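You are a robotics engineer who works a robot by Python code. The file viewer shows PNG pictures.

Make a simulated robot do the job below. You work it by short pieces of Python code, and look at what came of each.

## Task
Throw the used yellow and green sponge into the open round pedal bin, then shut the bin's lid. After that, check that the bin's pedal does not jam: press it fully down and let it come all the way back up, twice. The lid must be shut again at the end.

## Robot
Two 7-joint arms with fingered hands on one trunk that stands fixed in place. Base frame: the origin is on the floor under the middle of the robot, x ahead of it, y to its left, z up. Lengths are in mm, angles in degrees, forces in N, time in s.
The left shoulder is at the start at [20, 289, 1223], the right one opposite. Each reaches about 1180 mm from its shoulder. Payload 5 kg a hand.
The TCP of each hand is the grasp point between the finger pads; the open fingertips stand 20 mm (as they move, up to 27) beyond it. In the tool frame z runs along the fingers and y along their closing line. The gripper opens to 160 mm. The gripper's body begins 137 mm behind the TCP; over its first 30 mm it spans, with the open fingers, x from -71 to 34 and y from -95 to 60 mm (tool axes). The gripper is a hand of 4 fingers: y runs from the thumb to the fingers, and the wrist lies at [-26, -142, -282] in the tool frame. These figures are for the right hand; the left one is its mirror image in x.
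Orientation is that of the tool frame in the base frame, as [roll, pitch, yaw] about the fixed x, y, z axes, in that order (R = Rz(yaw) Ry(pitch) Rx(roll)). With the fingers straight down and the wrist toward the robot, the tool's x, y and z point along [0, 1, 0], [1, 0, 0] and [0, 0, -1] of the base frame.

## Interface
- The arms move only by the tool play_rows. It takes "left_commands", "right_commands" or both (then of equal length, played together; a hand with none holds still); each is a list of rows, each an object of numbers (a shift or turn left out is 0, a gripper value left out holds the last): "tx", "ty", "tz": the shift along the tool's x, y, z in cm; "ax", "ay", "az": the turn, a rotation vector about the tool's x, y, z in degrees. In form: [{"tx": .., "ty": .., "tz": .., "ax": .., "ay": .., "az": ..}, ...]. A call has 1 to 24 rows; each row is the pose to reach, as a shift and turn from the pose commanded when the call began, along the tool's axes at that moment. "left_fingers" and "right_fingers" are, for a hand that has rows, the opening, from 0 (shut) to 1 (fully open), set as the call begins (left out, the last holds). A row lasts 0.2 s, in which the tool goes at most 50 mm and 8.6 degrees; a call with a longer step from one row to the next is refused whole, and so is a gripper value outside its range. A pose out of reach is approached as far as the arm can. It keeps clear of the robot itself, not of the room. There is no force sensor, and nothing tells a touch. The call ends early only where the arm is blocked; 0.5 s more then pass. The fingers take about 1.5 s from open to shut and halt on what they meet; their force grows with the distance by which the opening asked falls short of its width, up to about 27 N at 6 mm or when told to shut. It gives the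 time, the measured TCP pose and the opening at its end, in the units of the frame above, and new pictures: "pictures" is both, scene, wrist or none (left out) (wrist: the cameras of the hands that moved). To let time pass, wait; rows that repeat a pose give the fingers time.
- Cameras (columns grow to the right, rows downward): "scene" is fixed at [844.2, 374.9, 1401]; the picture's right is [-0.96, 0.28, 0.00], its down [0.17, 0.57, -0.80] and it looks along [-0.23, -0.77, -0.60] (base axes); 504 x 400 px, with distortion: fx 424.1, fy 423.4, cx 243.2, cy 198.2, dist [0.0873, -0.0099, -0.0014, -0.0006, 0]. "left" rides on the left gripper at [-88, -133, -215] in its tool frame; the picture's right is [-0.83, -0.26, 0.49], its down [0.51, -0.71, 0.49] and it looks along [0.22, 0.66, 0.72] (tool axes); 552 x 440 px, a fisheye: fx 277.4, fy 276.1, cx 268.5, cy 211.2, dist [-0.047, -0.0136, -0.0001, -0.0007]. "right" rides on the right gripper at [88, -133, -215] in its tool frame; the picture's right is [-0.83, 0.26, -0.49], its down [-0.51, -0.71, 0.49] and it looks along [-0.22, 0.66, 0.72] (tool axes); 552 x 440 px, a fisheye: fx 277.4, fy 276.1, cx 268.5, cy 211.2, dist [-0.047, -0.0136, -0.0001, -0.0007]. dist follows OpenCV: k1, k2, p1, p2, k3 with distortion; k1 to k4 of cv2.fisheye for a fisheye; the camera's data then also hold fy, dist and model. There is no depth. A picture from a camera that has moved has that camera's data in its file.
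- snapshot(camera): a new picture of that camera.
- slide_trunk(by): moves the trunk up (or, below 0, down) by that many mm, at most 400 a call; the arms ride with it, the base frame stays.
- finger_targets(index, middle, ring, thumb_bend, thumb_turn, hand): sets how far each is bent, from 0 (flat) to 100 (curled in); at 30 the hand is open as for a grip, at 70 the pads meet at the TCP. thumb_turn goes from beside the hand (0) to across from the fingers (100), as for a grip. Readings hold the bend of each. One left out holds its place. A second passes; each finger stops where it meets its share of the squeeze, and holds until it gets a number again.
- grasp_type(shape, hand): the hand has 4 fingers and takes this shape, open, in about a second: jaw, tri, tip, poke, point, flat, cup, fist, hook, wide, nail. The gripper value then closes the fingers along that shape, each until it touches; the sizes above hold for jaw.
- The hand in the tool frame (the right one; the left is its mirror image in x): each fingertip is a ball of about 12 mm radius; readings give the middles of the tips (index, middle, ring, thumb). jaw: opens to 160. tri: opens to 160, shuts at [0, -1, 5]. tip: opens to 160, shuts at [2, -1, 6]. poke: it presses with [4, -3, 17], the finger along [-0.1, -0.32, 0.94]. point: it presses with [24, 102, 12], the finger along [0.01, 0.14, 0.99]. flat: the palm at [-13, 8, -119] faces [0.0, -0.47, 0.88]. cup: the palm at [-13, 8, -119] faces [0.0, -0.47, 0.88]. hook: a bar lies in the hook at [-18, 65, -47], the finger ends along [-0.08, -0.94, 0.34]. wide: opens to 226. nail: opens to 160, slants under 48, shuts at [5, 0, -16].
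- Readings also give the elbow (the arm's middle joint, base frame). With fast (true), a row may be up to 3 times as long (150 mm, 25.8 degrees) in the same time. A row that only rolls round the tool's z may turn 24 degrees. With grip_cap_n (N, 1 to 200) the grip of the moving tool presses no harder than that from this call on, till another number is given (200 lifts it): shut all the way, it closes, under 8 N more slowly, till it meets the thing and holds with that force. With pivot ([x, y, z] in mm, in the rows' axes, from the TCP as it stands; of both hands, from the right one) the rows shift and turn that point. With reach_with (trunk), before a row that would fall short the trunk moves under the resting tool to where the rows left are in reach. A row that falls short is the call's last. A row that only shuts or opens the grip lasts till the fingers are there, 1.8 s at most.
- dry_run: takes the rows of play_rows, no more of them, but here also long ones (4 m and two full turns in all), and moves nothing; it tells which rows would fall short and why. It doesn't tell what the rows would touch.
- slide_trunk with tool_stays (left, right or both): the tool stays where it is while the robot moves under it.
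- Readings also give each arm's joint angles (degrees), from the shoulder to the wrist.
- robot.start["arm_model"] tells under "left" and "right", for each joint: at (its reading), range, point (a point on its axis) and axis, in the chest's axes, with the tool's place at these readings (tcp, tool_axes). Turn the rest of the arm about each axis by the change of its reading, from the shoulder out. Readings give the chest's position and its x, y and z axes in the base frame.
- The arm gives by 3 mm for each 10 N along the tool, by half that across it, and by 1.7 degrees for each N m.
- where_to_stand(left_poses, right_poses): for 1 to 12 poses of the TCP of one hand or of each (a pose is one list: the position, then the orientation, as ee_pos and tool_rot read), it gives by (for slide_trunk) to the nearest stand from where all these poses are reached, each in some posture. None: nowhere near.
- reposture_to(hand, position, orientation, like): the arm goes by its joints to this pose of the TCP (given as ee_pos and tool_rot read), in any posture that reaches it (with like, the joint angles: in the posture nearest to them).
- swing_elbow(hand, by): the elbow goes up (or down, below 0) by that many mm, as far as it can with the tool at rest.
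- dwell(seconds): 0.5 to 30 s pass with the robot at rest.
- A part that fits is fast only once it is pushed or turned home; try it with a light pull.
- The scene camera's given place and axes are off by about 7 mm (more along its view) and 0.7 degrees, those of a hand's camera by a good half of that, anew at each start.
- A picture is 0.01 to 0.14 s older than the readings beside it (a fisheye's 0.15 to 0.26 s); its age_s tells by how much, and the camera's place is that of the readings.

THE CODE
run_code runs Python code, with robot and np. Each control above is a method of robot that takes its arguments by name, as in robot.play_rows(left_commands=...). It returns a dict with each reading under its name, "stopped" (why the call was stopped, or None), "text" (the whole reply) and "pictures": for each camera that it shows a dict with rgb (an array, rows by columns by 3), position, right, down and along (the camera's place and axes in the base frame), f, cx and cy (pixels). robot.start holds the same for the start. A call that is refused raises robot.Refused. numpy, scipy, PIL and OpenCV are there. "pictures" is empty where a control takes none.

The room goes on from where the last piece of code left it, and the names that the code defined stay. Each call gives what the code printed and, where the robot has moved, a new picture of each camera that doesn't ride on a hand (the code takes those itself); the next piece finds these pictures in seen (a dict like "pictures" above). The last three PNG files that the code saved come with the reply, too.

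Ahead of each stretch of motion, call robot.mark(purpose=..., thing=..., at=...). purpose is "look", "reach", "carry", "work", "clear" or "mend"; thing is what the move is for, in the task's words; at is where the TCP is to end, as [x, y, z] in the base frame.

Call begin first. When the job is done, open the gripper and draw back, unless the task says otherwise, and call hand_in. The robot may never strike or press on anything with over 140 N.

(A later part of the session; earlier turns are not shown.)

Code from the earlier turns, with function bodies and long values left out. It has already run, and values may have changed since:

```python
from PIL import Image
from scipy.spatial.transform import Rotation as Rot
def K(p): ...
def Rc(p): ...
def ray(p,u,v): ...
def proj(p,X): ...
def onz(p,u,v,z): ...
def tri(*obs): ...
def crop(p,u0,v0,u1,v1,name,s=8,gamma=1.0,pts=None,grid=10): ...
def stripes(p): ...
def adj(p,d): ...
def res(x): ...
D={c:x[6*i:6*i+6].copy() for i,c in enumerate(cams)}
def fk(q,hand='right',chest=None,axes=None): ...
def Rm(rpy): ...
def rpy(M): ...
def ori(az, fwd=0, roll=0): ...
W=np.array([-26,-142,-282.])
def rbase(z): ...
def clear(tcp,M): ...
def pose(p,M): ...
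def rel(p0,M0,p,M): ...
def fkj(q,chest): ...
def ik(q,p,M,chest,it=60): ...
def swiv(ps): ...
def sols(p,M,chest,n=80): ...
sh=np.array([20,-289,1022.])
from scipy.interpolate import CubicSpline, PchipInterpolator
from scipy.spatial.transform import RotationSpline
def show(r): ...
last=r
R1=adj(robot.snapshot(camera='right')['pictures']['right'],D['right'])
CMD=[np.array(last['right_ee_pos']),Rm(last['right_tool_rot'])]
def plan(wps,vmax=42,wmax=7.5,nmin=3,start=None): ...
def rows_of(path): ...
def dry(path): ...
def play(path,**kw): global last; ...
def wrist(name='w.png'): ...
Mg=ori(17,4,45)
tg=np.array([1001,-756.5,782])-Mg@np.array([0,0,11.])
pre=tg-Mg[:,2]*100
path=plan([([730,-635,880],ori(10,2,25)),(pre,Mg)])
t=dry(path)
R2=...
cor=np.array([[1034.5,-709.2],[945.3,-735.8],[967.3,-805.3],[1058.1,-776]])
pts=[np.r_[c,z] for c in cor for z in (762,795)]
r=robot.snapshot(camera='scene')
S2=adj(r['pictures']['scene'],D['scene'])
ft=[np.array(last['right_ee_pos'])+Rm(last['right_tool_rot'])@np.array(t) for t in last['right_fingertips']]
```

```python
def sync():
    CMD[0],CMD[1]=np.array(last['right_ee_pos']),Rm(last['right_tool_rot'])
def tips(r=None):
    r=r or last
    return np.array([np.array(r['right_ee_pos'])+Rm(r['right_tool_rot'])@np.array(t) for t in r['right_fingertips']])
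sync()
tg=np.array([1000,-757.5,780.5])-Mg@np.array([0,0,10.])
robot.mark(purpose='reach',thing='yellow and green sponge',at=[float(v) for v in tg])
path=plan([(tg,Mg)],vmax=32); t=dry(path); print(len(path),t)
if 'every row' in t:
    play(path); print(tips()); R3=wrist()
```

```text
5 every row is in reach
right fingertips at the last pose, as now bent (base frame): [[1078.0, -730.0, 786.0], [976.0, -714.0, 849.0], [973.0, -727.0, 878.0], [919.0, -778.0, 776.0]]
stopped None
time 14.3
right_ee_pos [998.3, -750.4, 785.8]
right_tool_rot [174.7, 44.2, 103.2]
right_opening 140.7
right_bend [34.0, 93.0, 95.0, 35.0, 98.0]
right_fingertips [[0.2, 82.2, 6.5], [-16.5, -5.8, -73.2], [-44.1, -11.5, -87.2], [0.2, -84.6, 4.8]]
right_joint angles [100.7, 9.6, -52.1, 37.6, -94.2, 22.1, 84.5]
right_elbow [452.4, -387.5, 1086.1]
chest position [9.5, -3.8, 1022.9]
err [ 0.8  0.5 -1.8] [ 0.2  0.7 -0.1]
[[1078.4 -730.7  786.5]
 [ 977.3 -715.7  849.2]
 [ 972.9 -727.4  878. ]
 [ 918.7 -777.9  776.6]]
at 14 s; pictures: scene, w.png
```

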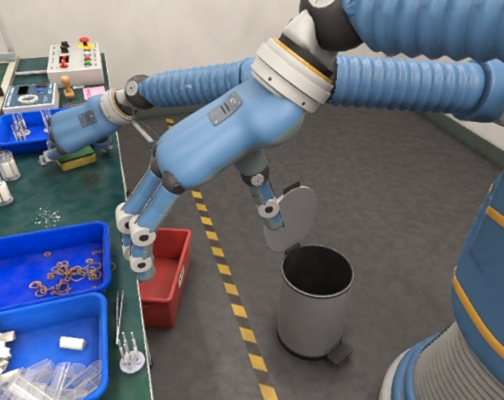

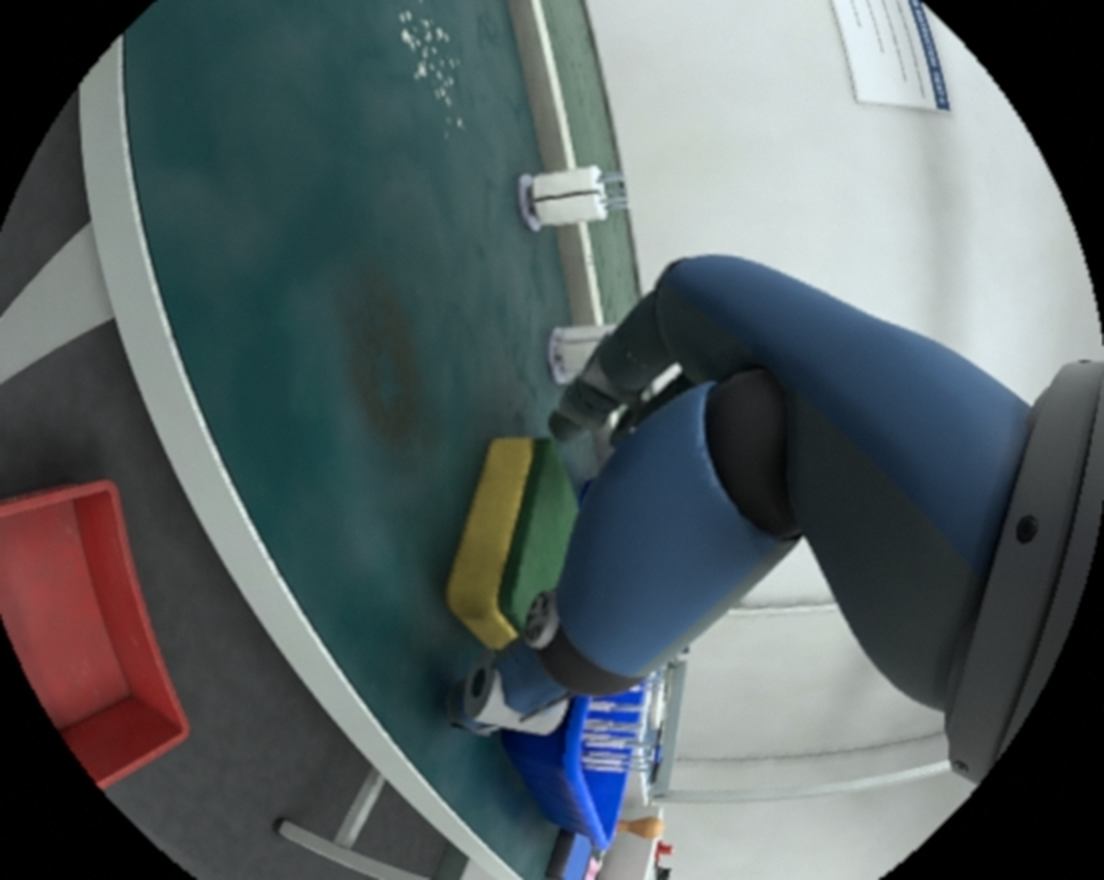

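```python
r=robot.play_rows(right_commands=[dict(tx=0)],right_fingers=0.0,grip_cap_n=10); last=r; show(r); print(tips()); R4=wrist()
```

```text
stopped None
time 17.1
right_ee_pos [997.6, -749.8, 787.3]
right_tool_rot [174.5, 44.3, 103.2]
right_opening 88.8
right_bend [46.0, 93.0, 95.0, 49.0, 100.0]
right_fingertips [[-0.3, 58.3, 6.7], [-16.5, -5.8, -73.2], [-44.1, -11.5, -87.2], [-0.2, -54.1, 4.7]]
right_joint angles [100.9, 9.5, -51.9, 37.9, -94.0, 21.9, 83.9]
right_elbow [453.0, -390.9, 1085.8]
chest position [9.5, -3.8, 1022.9]
[[1054.9 -737.3  786.7]
 [ 976.3 -715.1  850.6]
 [ 971.9 -726.8  879.4]
 [ 947.2 -768.8  780.4]]
at 17 s; pictures: scene, w.png
```

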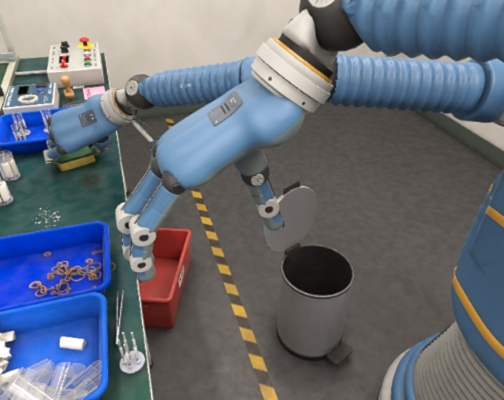

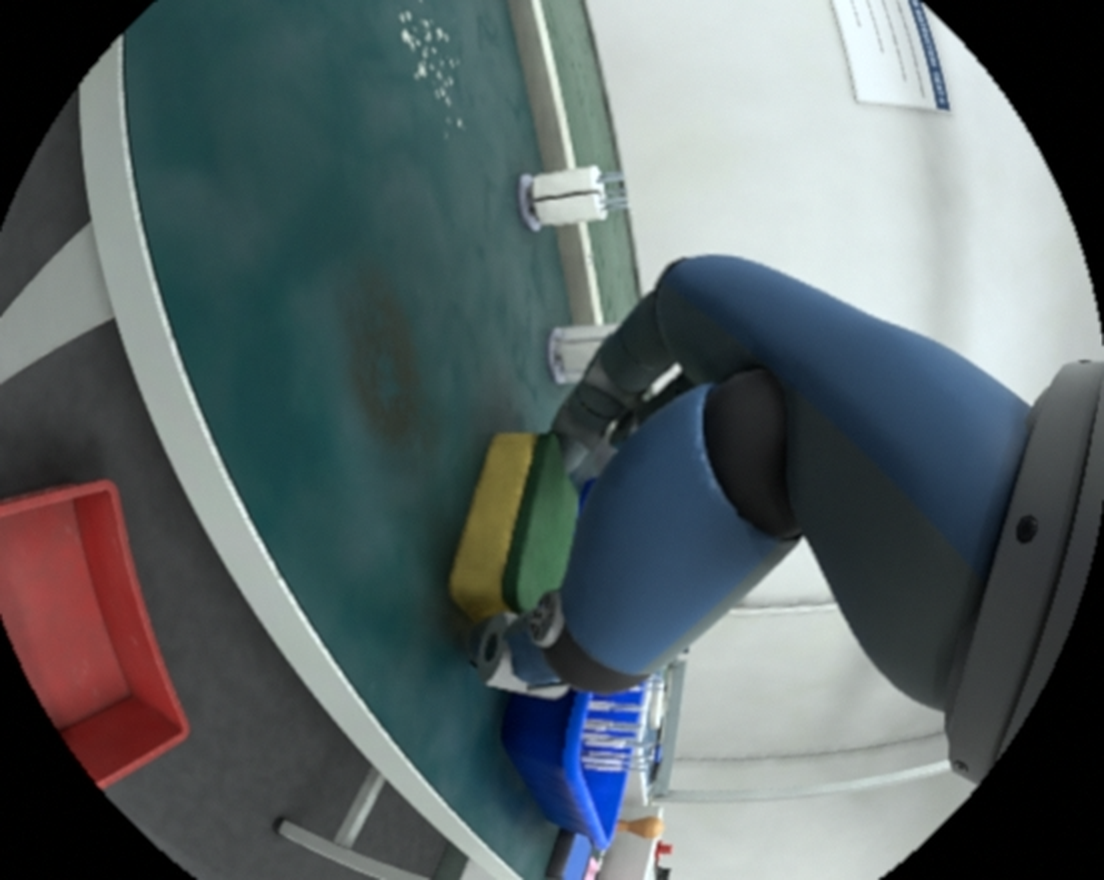

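```python
drop=np.array([315,-515,430.]); Md=ori(10,-22,12)
robot.mark(purpose='carry',thing='yellow and green sponge',at=[float(v) for v in drop])
path=plan([(tg+[-8,6,40],Mg),(tg+[-45,28,80],ori(17,3,44))],vmax=30); t=dry(path); print(len(path),t)
if 'every row' in t:
    play(path); R5=wrist()
```

```text
5 every row is in reach
right fingertips at the last pose, as now bent (base frame): [[1010.0, -710.0, 864.0], [932.0, -687.0, 929.0], [929.0, -700.0, 959.0], [903.0, -741.0, 859.0]]
stopped None
time 19.7
right_ee_pos [952.8, -724.7, 866.1]
right_tool_rot [176.1, 43.9, 104.1]
right_opening 54.8
right_bend [60.0, 97.0, 99.0, 57.0, 100.0]
right_fingertips [[0.6, 32.2, 6.3], [-14.3, -5.5, -84.0], [-45.1, -9.6, -97.6], [-0.4, -47.5, 4.2]]
right_joint angles [114.3, 3.0, -48.8, 56.7, -91.1, 23.2, 72.1]
right_elbow [436.2, -342.3, 1184.4]
chest position [9.2, -3.5, 1023.2]
err [ 0.3 -1.8 -1.5] [0.3 0.  0. ]
at 20 s; pictures: scene, w.png
```

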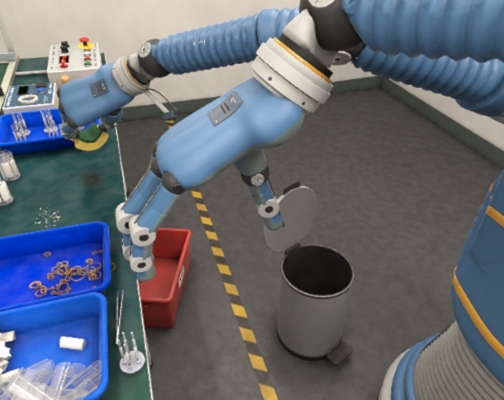

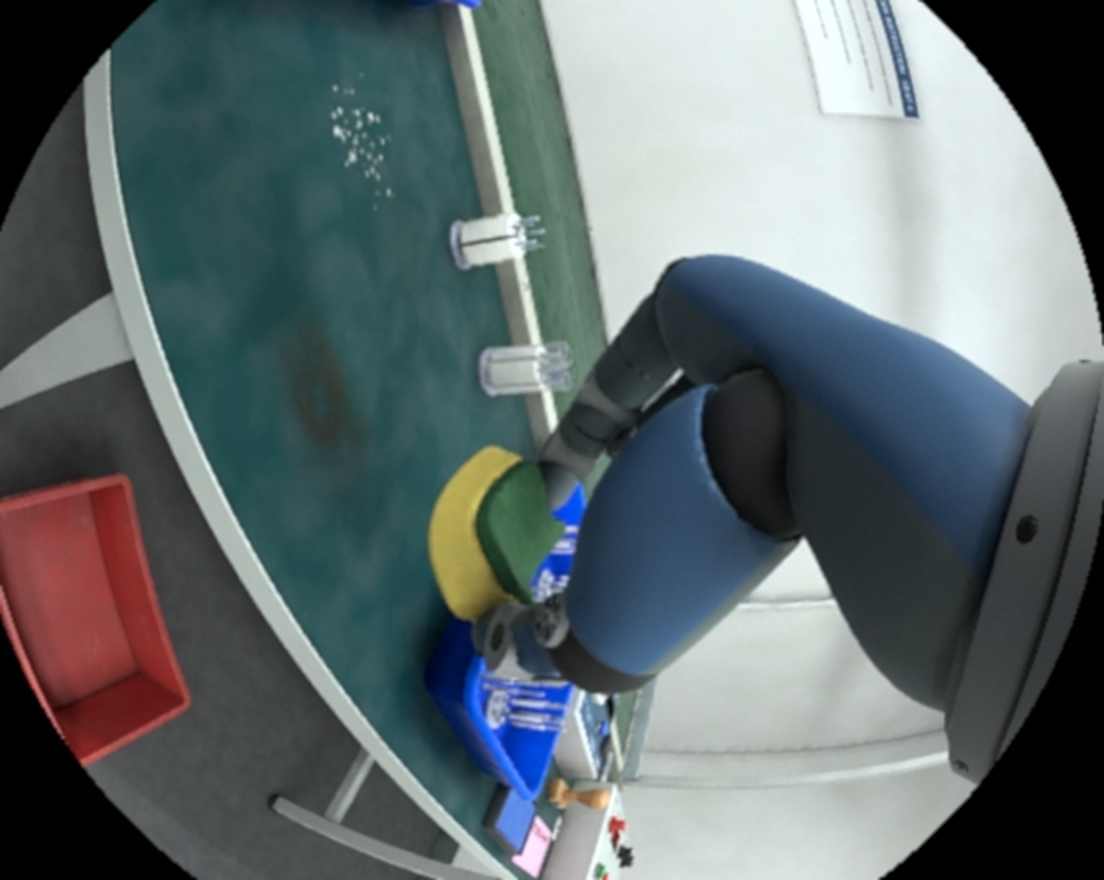

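```python
import time
R6=wrist(); crop(R6,200,200,310,340,'a.png',s=7,gamma=.7,pts=tips()[[0,3]])
S3=adj(robot.snapshot(camera='scene')['pictures']['scene'],D['scene']); crop(S3,40,90,140,180,'b.png',s=9,pts=tips()[[0,3]])
crop(R5,200,200,310,340,'c.png',s=7,gamma=.7)
print(robot.dry_run(right_commands=[dict(tx=0)])['text'])
```

```text
every row is in reach
right fingertips at the last pose, as now bent (base frame): [[978.0, -717.0, 861.0], [930.0, -674.0, 942.0], [929.0, -688.0, 970.0], [914.0, -737.0, 860.0]]
at 20 s; pictures: scene, a.png, b.png, c.png
```

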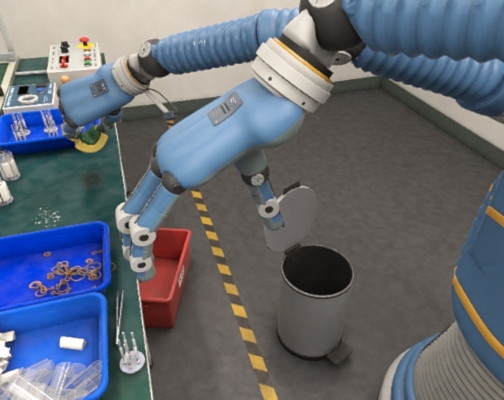

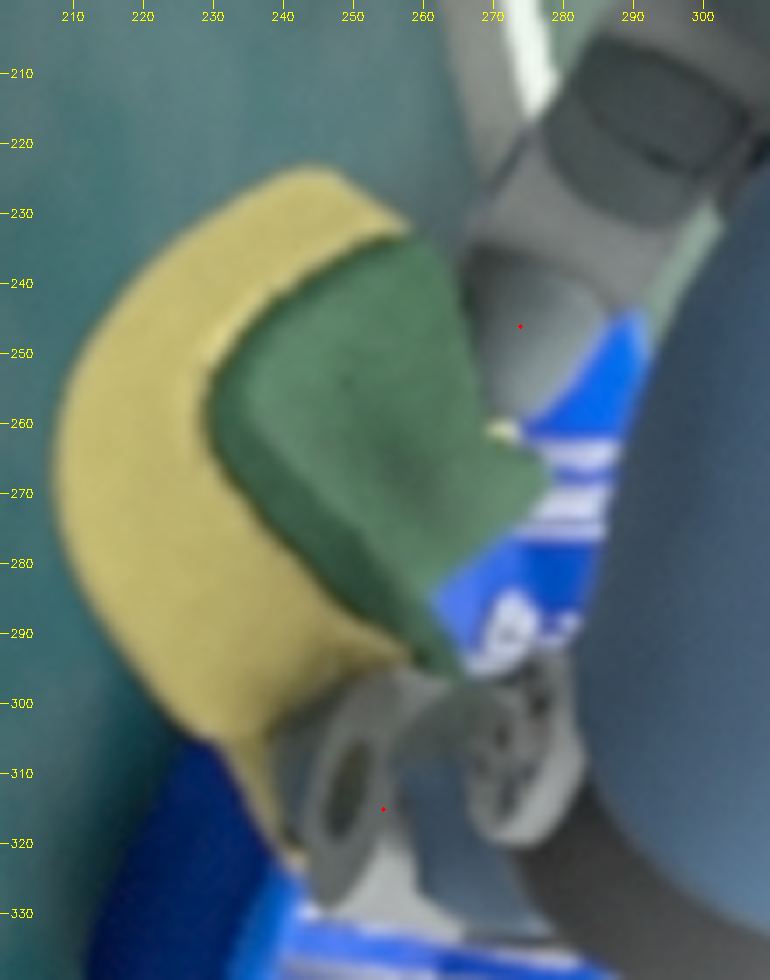

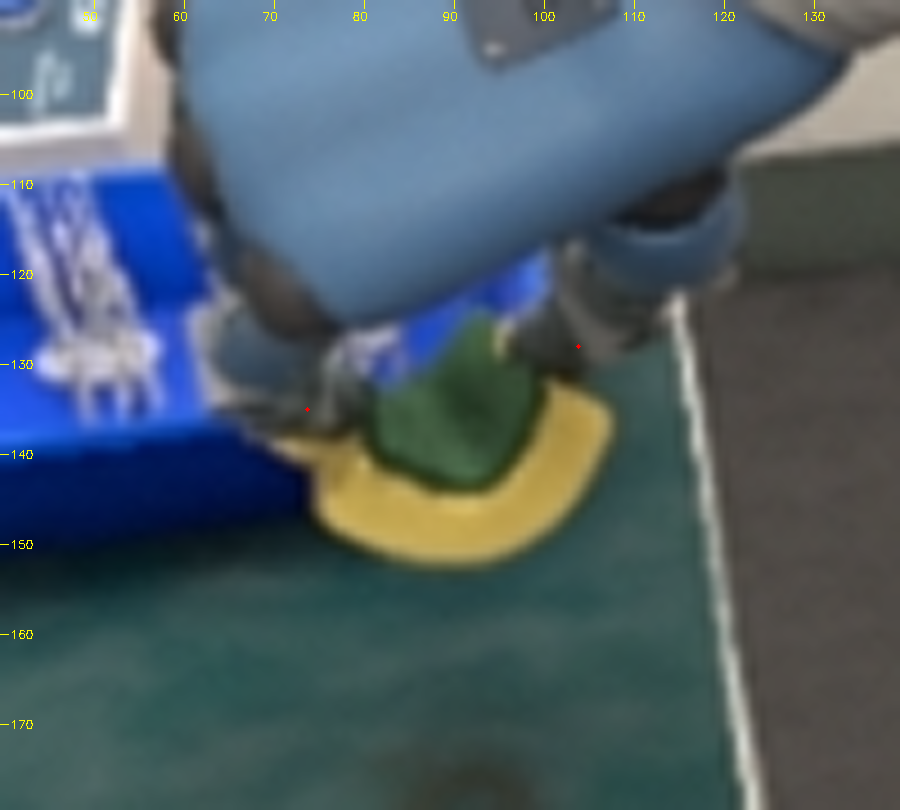

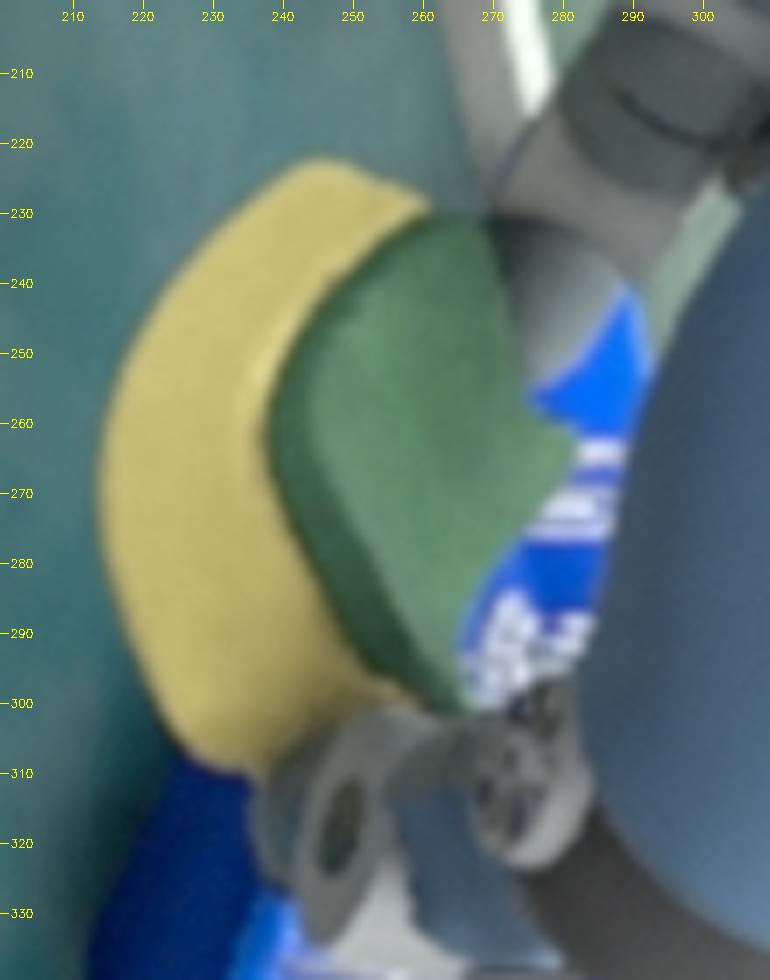

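```python
r=robot.play_rows(right_commands=[dict(tx=0)],right_fingers=0.375); last=r; show(r)
R7=wrist(); crop(R7,200,200,310,340,'a.png',s=7,gamma=.7,pts=tips()[[0,3]])
```

```text
stopped None
time 21.3
right_ee_pos [952.8, -724.9, 866.0]
right_tool_rot [176.1, 43.9, 104.1]
right_opening 59.4
right_bend [54.0, 93.0, 95.0, 56.0, 100.0]
right_fingertips [[0.1, 43.6, 6.5], [-16.0, -5.5, -75.4], [-44.4, -11.4, -87.1], [-0.3, -44.2, 4.8]]
right_joint angles [114.2, 3.0, -48.8, 56.6, -91.2, 23.2, 72.3]
right_elbow [436.2, -342.3, 1184.4]
chest position [9.2, -3.5, 1023.2]
at 21 s; pictures: scene, w.png, a.png
```

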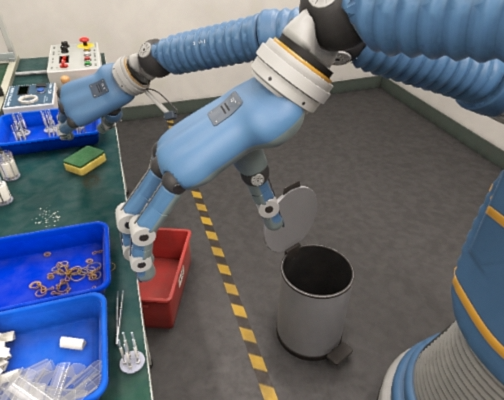

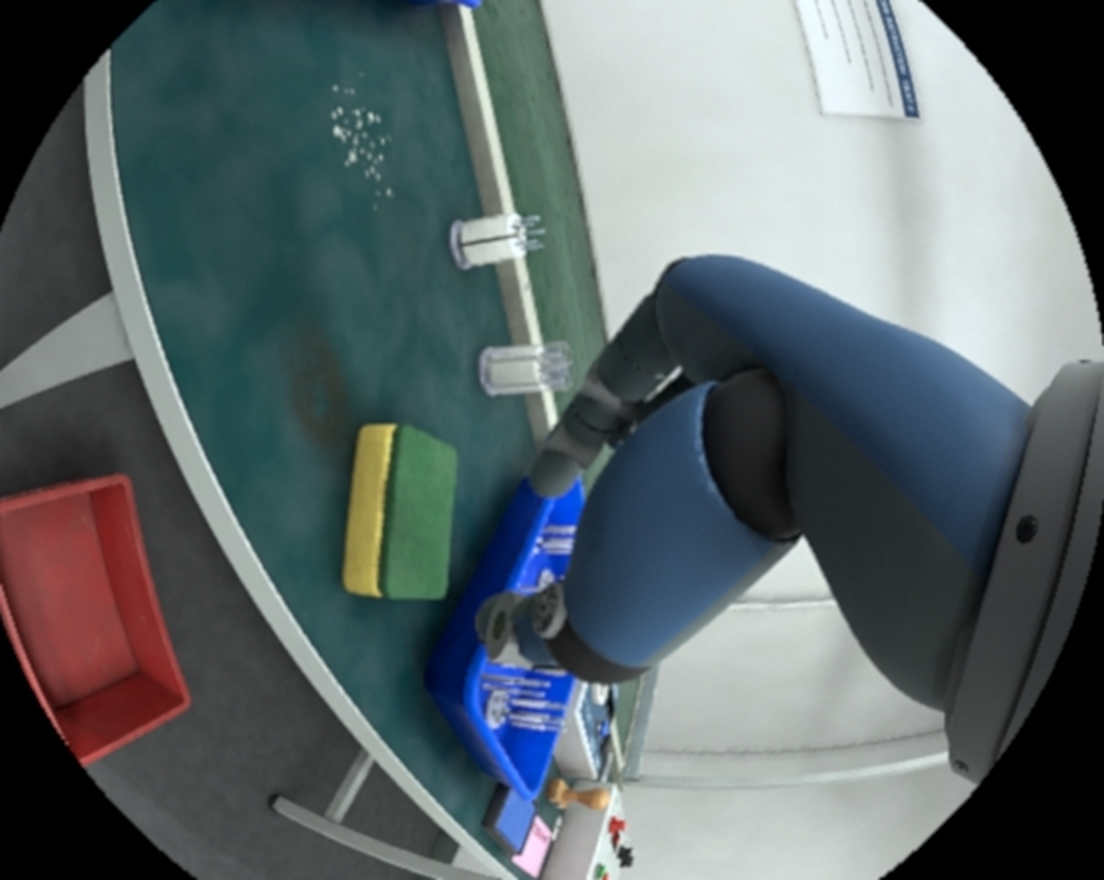

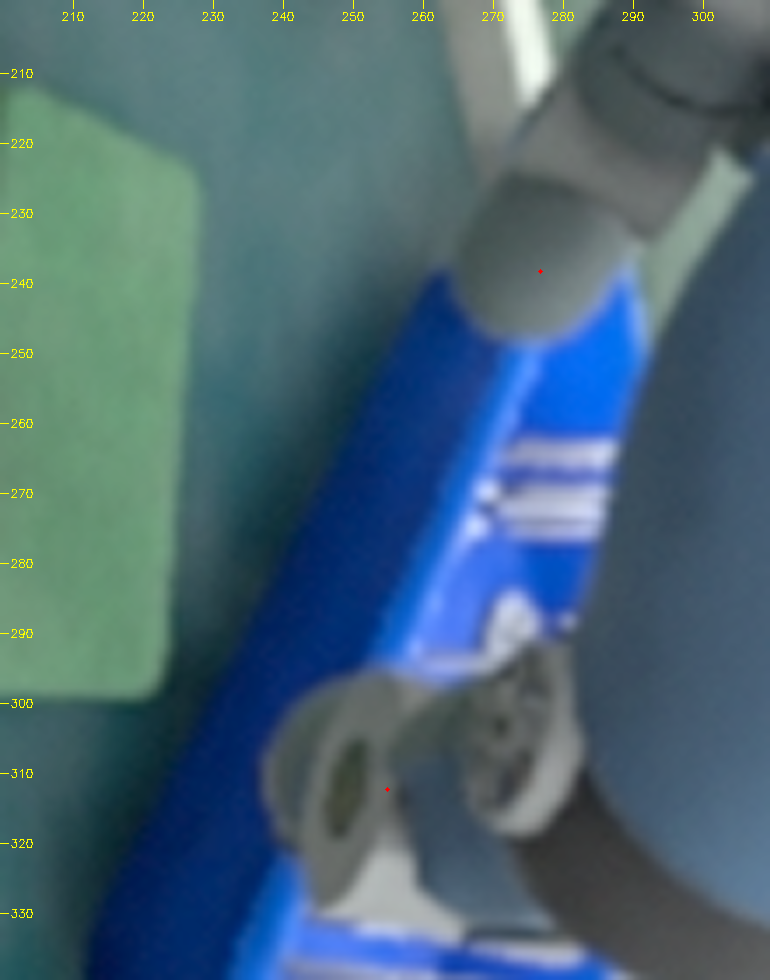

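```python
R8=wrist(); S4=adj(robot.snapshot(camera='scene')['pictures']['scene'],D['scene'])
crop(R8,160,200,260,310,'a.png',s=9); crop(S4,45,125,130,190,'b.png',s=11)
```

```text
at 21 s; pictures: w.png, a.png, b.png
```

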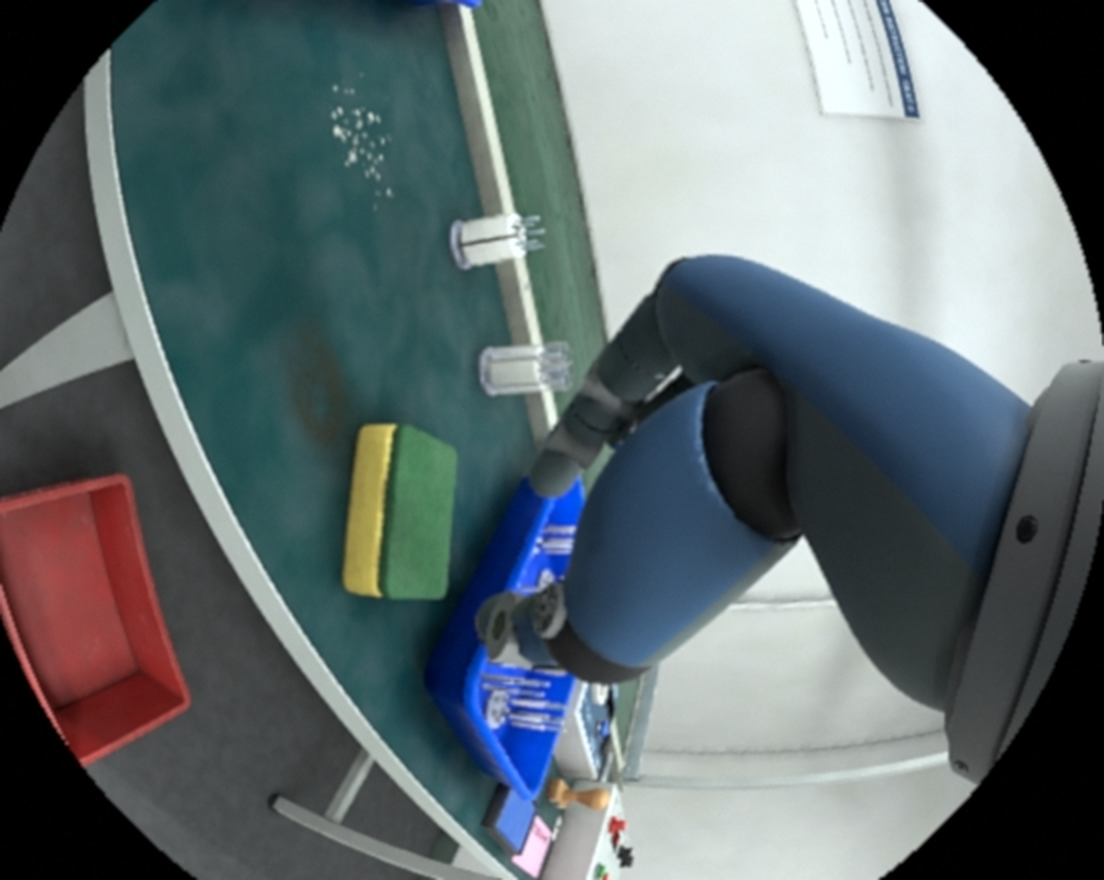

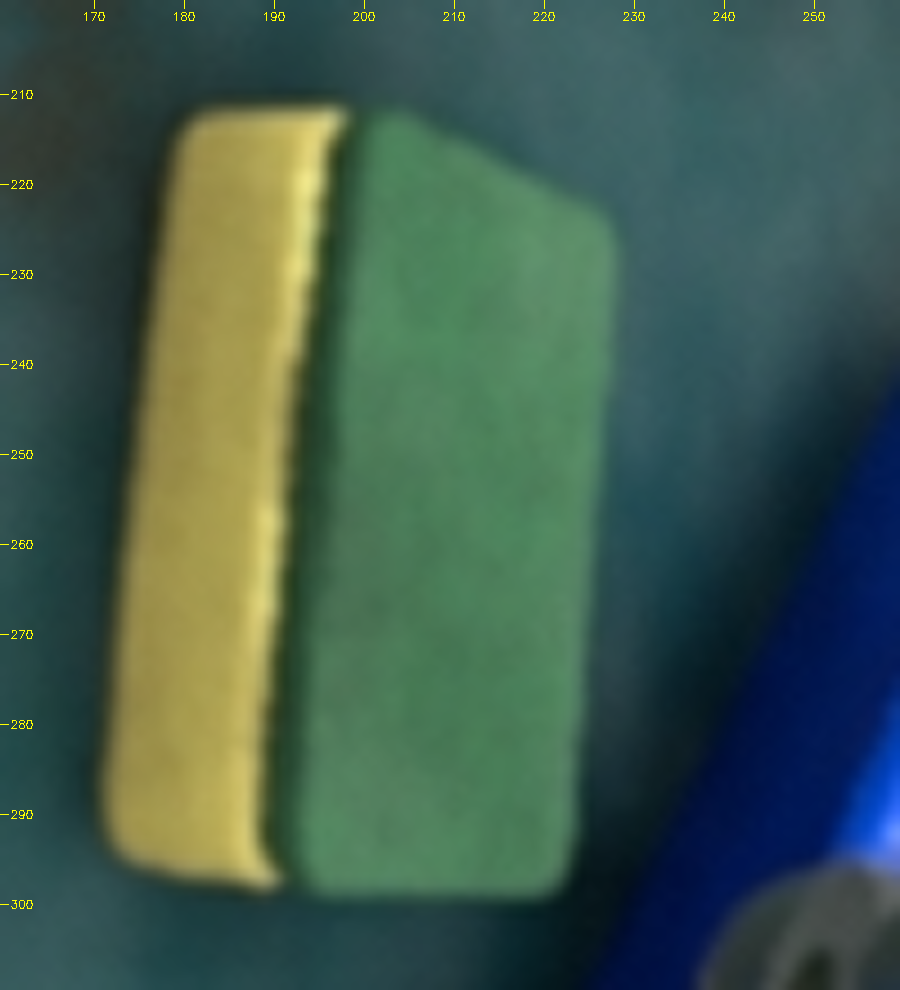

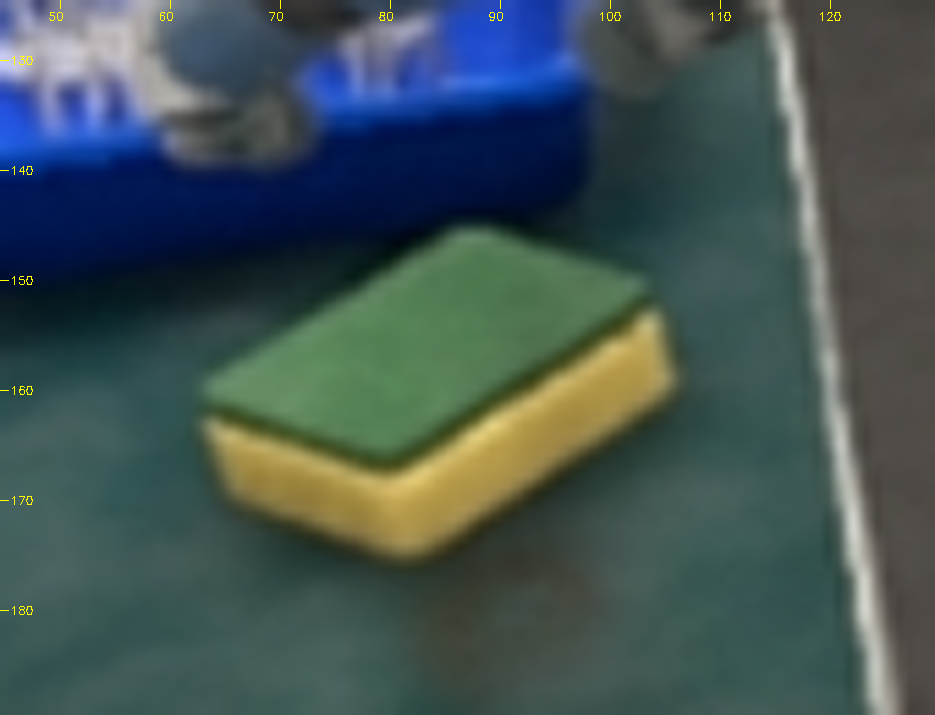

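```python
pr=[((79.8,166.3),(201,209.8)),((104.2,150.3),(192.3,299.5)),((87.5,144),(222.8,299.5)),((62,160),(228.6,224))]
C=[]
for s_,r_ in pr:
    X,e=tri((S4,*s_),(R8,*r_)); print(X,e,onz(R8,*r_,793),onz(S4,*s_,793)); C.append(onz(R8,*r_,793))
C=np.array(C); cen=C.mean(0); la=(C[0]+C[3]-C[1]-C[2])/2; sa=(C[2]+C[3]-C[0]-C[1])/2
print(cen,np.linalg.norm(la),np.degrees(np.arctan2(la[1],la[0])),np.linalg.norm(sa),np.degrees(np.arctan2(sa[1],sa[0])))
print('bottom',tri((S4,81.5,176),(R8,180,211)),tri((S4,106.5,159.5),(R8,170.3,295)))
sc=np.r_[cen[:2],779]
for az in (-50,-40,-60,40,50):
  for fwd in (0,5,10,15):
    print(az,fwd,[(roll,int(np.linalg.norm(sc-ori(az,fwd,roll)@[0,0,6]+ori(az,fwd,roll)@W-sh))) for roll in (-50,-40,-30,-20,0,20,30,40,50)])
```

```text
[ 985.6 -673.3  791. ] [np.float64(1.6), np.float64(1.6)] [ 980.5 -670.4  793. ] [ 986.1 -673.   793. ]
[ 920.7 -744.2  789.1] [np.float64(2.2), np.float64(2.2)] [ 914.4 -737.   793. ] [ 921.2 -741.3  793. ]
[ 964.1 -786.9  792.9] [np.float64(2.6), np.float64(2.6)] [ 960.5 -782.4  793. ] [ 965.1 -792.1  793. ]
[1030.7 -718.1  792.2] [np.float64(1.7), np.float64(1.7)] [1026.4 -715.2  793. ] [1031.3 -720.1  793. ]
[ 970.4 -726.2  793. ] 93.97552595002371 45.38779186016765 64.46581590897101 -44.40806860139494
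bottom (array([ 988.4, -674.9,  759.7]), [np.float64(1.6), np.float64(1.6)]) (array([ 920.2, -742. ,  760.2]), [np.float64(2.0), np.float64(2.0)])
-50 0 [(-50, 834), (-40, 840), (-30, 851), (-20, 866), (0, 908), (20, 958), (30, 984), (40, 1010), (50, 1035)]
-50 5 [(-50, 822), (-40, 824), (-30, 832), (-20, 846), (0, 886), (20, 938), (30, 966), (40, 994), (50, 1022)]
-50 10 [(-50, 811), (-40, 810), (-30, 815), (-20, 826), (0, 865), (20, 919), (30, 949), (40, 980), (50, 1010)]
-50 15 [(-50, 803), (-40, 798), (-30, 800), (-20, 809), (0, 846), (20, 902), (30, 934), (40, 967), (50, 1000)]
-40 0 [(-50, 871), (-40, 870), (-30, 874), (-20, 880), (0, 903), (20, 935), (30, 954), (40, 972), (50, 991)]
-40 5 [(-50, 858), (-40, 854), (-30, 854), (-20, 858), (0, 879), (20, 913), (30, 933), (40, 955), (50, 977)]
-40 10 [(-50, 848), (-40, 839), (-30, 836), (-20, 837), (0, 856), (20, 892), (30, 914), (40, 938), (50, 964)]
-40 15 [(-50, 838), (-40, 826), (-30, 819), (-20, 819), (0, 835), (20, 872), (30, 897), (40, 924), (50, 952)]
-60 0 [(-50, 804), (-40, 817), (-30, 835), (-20, 859), (0, 918), (20, 984), (30, 1016), (40, 1048), (50, 1077)]
-60 5 [(-50, 793), (-40, 803), (-30, 819), (-20, 841), (0, 898), (20, 966), (30, 1001), (40, 1035), (50, 1067)]
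-60 10 [(-50, 784), (-40, 790), (-30, 803), (-20, 824), (0, 880), (20, 950), (30, 986), (40, 1022), (50, 1057)]
-60 15 [(-50, 776), (-40, 779), (-30, 790), (-20, 808), (0, 864), (20, 935), (30, 973), (40, 1012), (50, 1049)]
40 0 [(-50, 1224), (-40, 1191), (-30, 1153), (-20, 1111), (0, 1019), (20, 924), (30, 879), (40, 838), (50, 803)]
40 5 [(-50, 1221), (-40, 1187), (-30, 1148), (-20, 1105), (0, 1012), (20, 916), (30, 871), (40, 831), (50, 797)]
40 10 [(-50, 1220), (-40, 1184), (-30, 1144), (-20, 1100), (0, 1005), (20, 909), (30, 864), (40, 825), (50, 792)]
40 15 [(-50, 1218), (-40, 1182), (-30, 1141), (-20, 1096), (0, 999), (20, 903), (30, 859), (40, 820), (50, 789)]
50 0 [(-50, 1256), (-40, 1222), (-30, 1183), (-20, 1140), (0, 1044), (20, 945), (30, 897), (40, 854), (50, 817)]
50 5 [(-50, 1255), (-40, 1220), (-30, 1181), (-20, 1137), (0, 1041), (20, 941), (30, 894), (40, 851), (50, 815)]
50 10 [(-50, 1255), (-40, 1220), (-30, 1180), (-20, 1135), (0, 1038), (20, 939), (30, 892), (40, 849), (50, 814)]
50 15 [(-50, 1255), (-40, 1220), (-30, 1179), (-20, 1134), (0, 1037), (20, 937), (30, 890), (40, 848), (50, 813)]
at 21 s; pictures: none, as the robot has not moved
```

```python
sync()
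Mg=ori(45,0.5,43); tg=np.array([974,-729,777.])-Mg@np.array([0,0,5.8])
robot.mark(purpose='mend',thing='yellow and green sponge',at=[float(v) for v in tg])
path=plan([(tg+[-10,9,50],ori(41,1,43)),(tg,Mg)],vmax=22,wmax=7); t=dry(path); print(len(path),t)
print(np.array([np.r_[p,rpy(M)] for p,M in path]))
if 'every row' in t:
    play(path,right_fingers=0.78); print(tips()); R9=wrist()
    S5=adj(robot.snapshot(camera='scene')['pictures']['scene'],D['scene']); crop(S5,40,110,140,190,'b.png',s=9,pts=tips()[[0,3]])
```

```text
8 every row is in reach
right fingertips at the last pose, as now bent (base frame): [[1005.0, -695.0, 777.0], [939.0, -700.0, 846.0], [944.0, -713.0, 875.0], [943.0, -757.0, 776.0]]
[[ 953.6 -723.2  863.2  176.5   43.8  107.4]
 [ 955.1 -720.3  857.5  177.1   43.6  114.1]
 [ 956.9 -718.1  850.5  177.8   43.4  120.7]
 [ 959.4 -716.9  839.4  178.4   43.1  127.3]
 [ 963.3 -718.5  820.8  178.8   42.9  131.9]
 [ 967.1 -721.9  801.9  179.1   43.   133.3]
 [ 969.9 -724.8  787.8  179.2   43.   134.1]
 [ 971.2 -726.2  781.2  179.3   43.   134.5]]
stopped None
time 23.7
right_ee_pos [972.0, -723.8, 779.8]
right_tool_rot [179.1, 43.0, 134.7]
right_opening 126.0
right_bend [38.0, 93.0, 95.0, 39.0, 99.0]
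right_fingertips [[0.2, 74.0, 7.0], [-16.7, -4.8, -74.1], [-44.4, -11.4, -87.1], [0.0, -76.8, 5.0]]
right_joint angles [107.2, 18.1, -39.0, 42.2, -86.5, 42.9, 42.1]
right_elbow [429.4, -450.4, 1121.6]
chest position [9.1, -4.1, 1023.3]
err [ 0.8  2.4 -1.4] [-0.3 -0.  -0.1]
[[1027.4 -674.4  775.4]
 [ 940.8 -700.8  845.3]
 [ 944.1 -713.7  873.6]
 [ 920.5 -780.8  775.3]]
at 24 s; pictures: scene, w.png, b.png
```

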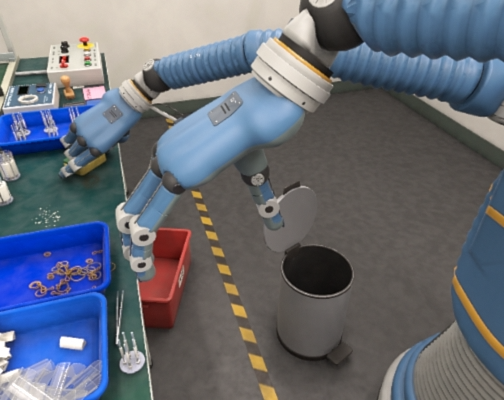

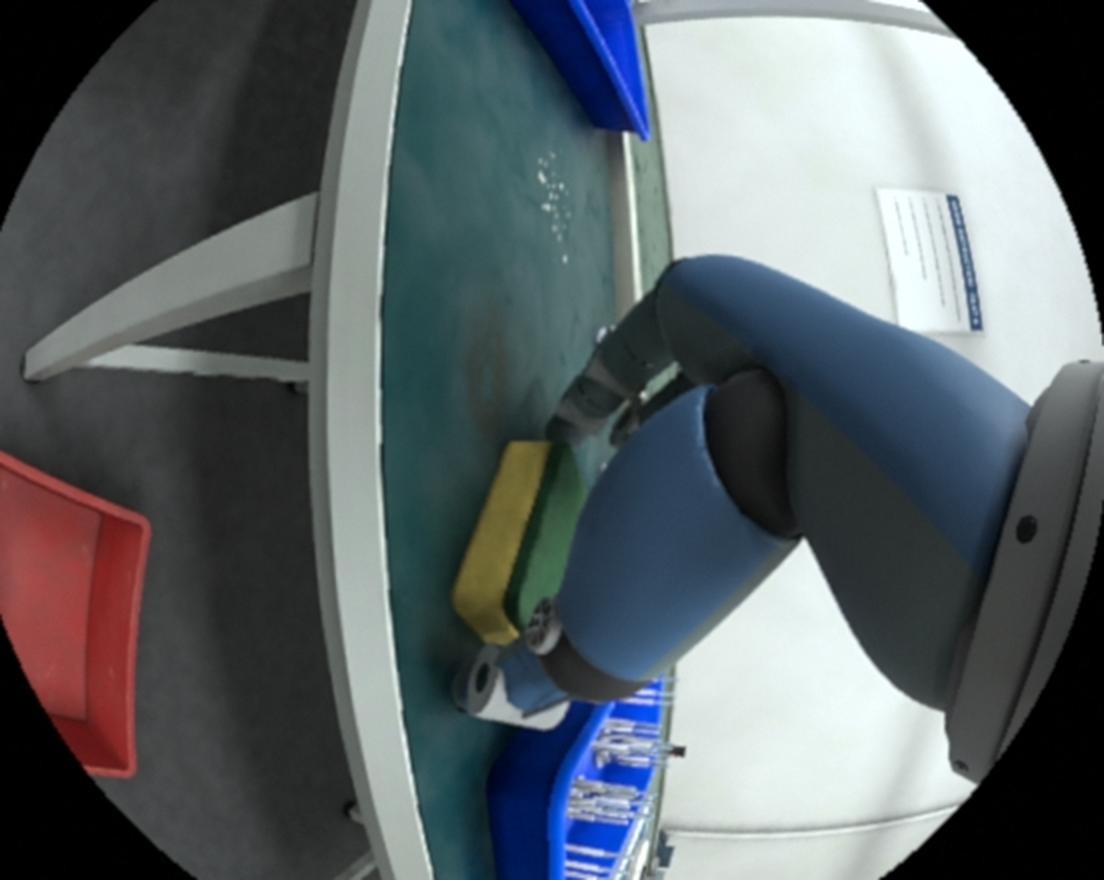

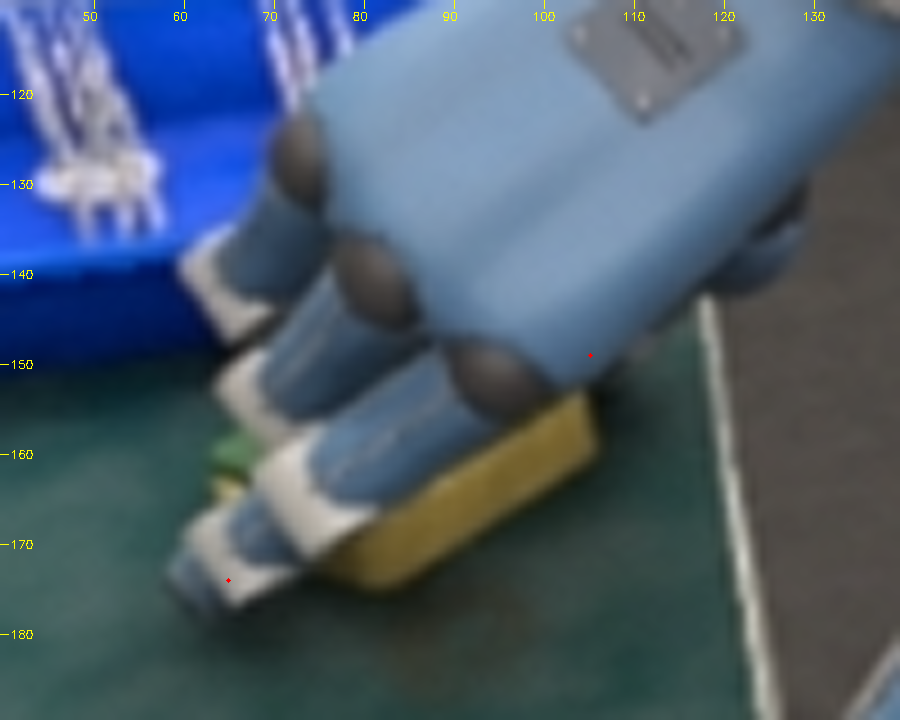

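```python
r=robot.play_rows(right_commands=[dict(tx=0)],right_fingers=0.52); last=r; show(r); print(tips())
R10=wrist(); crop(R10,200,200,310,350,'a.png',s=7,gamma=.7,pts=tips()[[0,3]])
```

```text
stopped None
time 25.1
right_ee_pos [972.1, -723.8, 779.7]
right_tool_rot [179.1, 43.0, 134.7]
right_opening 81.9
right_bend [49.0, 95.0, 97.0, 49.0, 100.0]
right_fingertips [[0.3, 52.5, 6.1], [-16.2, -5.8, -77.9], [-45.0, -11.5, -90.7], [-0.8, -54.2, 4.5]]
right_joint angles [107.2, 18.1, -39.0, 42.2, -86.5, 42.9, 42.1]
right_elbow [429.4, -450.4, 1121.6]
chest position [9.2, -4.2, 1023.2]
[[1011.9 -689.2  775.6]
 [ 938.1 -699.4  847.6]
 [ 942.6 -712.4  876.6]
 [ 936.6 -764.9  776.3]]
at 25 s; pictures: scene, w.png, a.png
```

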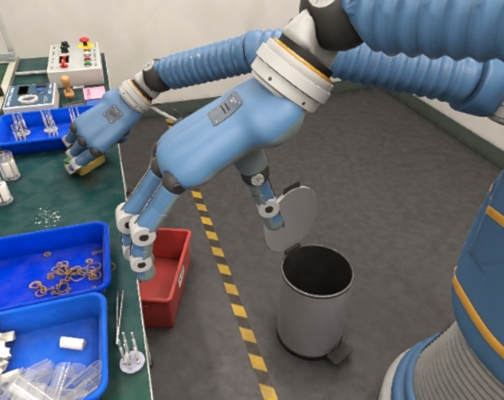

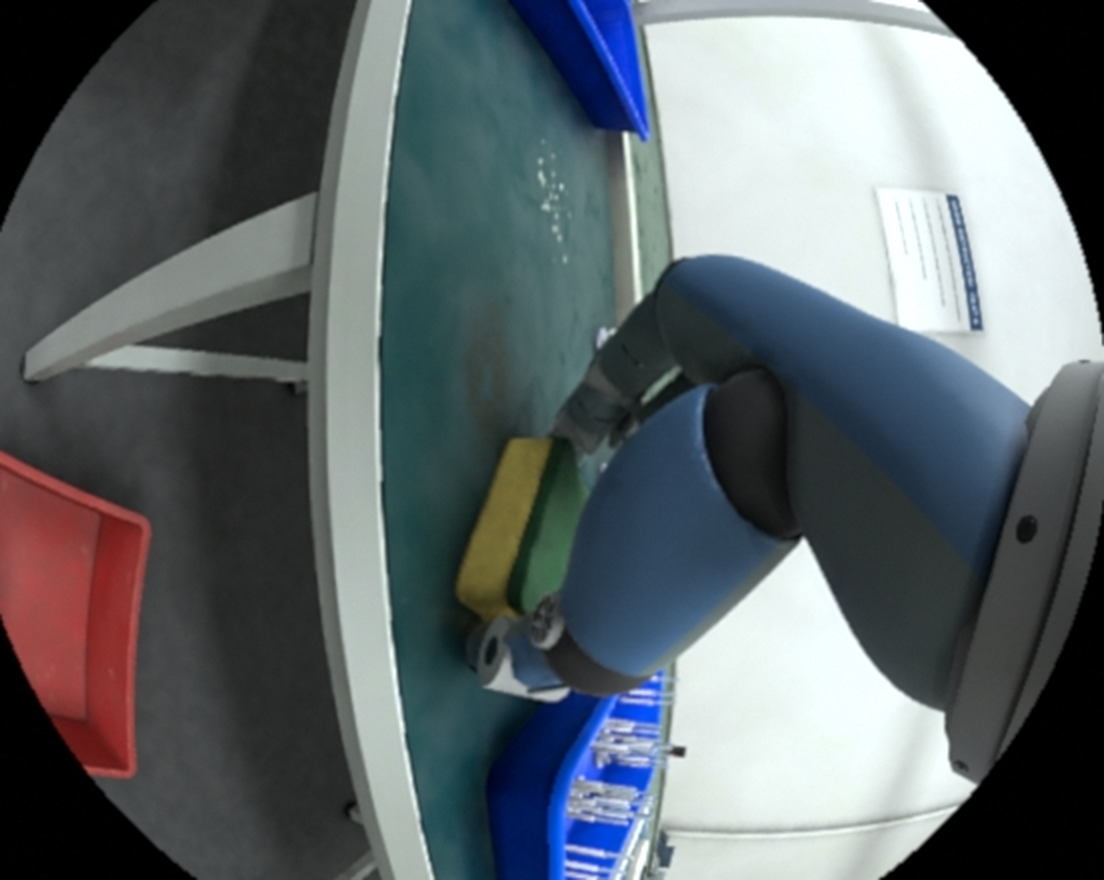

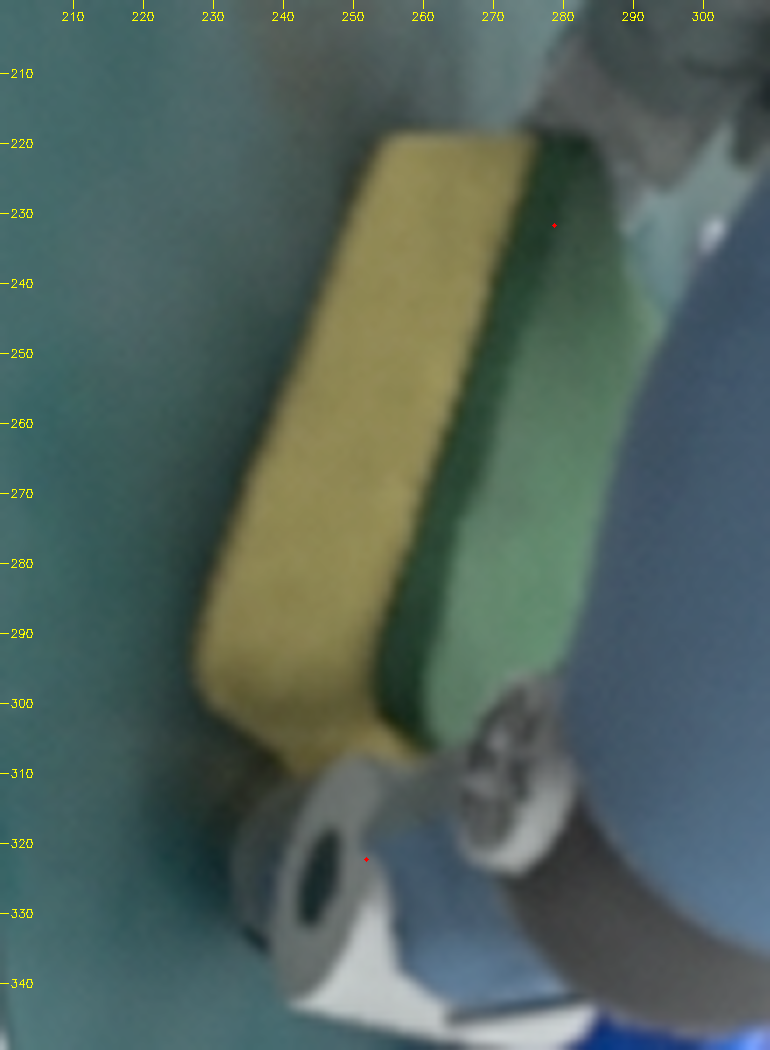

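```python
robot.mark(purpose='carry',thing='yellow and green sponge',at=[float(v) for v in drop])
path=plan([(tg+[-3,6,35],Mg),(tg+[-18,22,72],ori(42,0,42))],vmax=30); t=dry(path); print(len(path),t)
if 'every row' in t:
    play(path); R11=wrist(); crop(R11,200,200,310,350,'a.png',s=7,gamma=.7,pts=tips()[[0,3]])
```

```text
5 every row is in reach
right fingertips at the last pose, as now bent (base frame): [[992.0, -671.0, 848.0], [920.0, -674.0, 924.0], [924.0, -687.0, 953.0], [918.0, -737.0, 849.0]]
stopped None
time 27.6
right_ee_pos [953.1, -701.0, 851.2]
right_tool_rot [179.3, 42.0, 131.9]
right_opening 76.5
right_bend [50.0, 94.0, 96.0, 51.0, 100.0]
right_fingertips [[-1.0, 51.0, 7.4], [-16.1, -6.1, -75.1], [-45.7, -10.8, -89.0], [0.2, -54.1, 5.0]]
right_joint angles [116.7, 12.7, -41.3, 52.9, -89.5, 41.9, 45.3]
right_elbow [415.9, -412.1, 1193.2]
chest position [9.1, -4.0, 1023.2]
err [-0.1  3.2 -2. ] [-0.6 -0.   0.1]
at 28 s; pictures: scene, w.png, a.png
```

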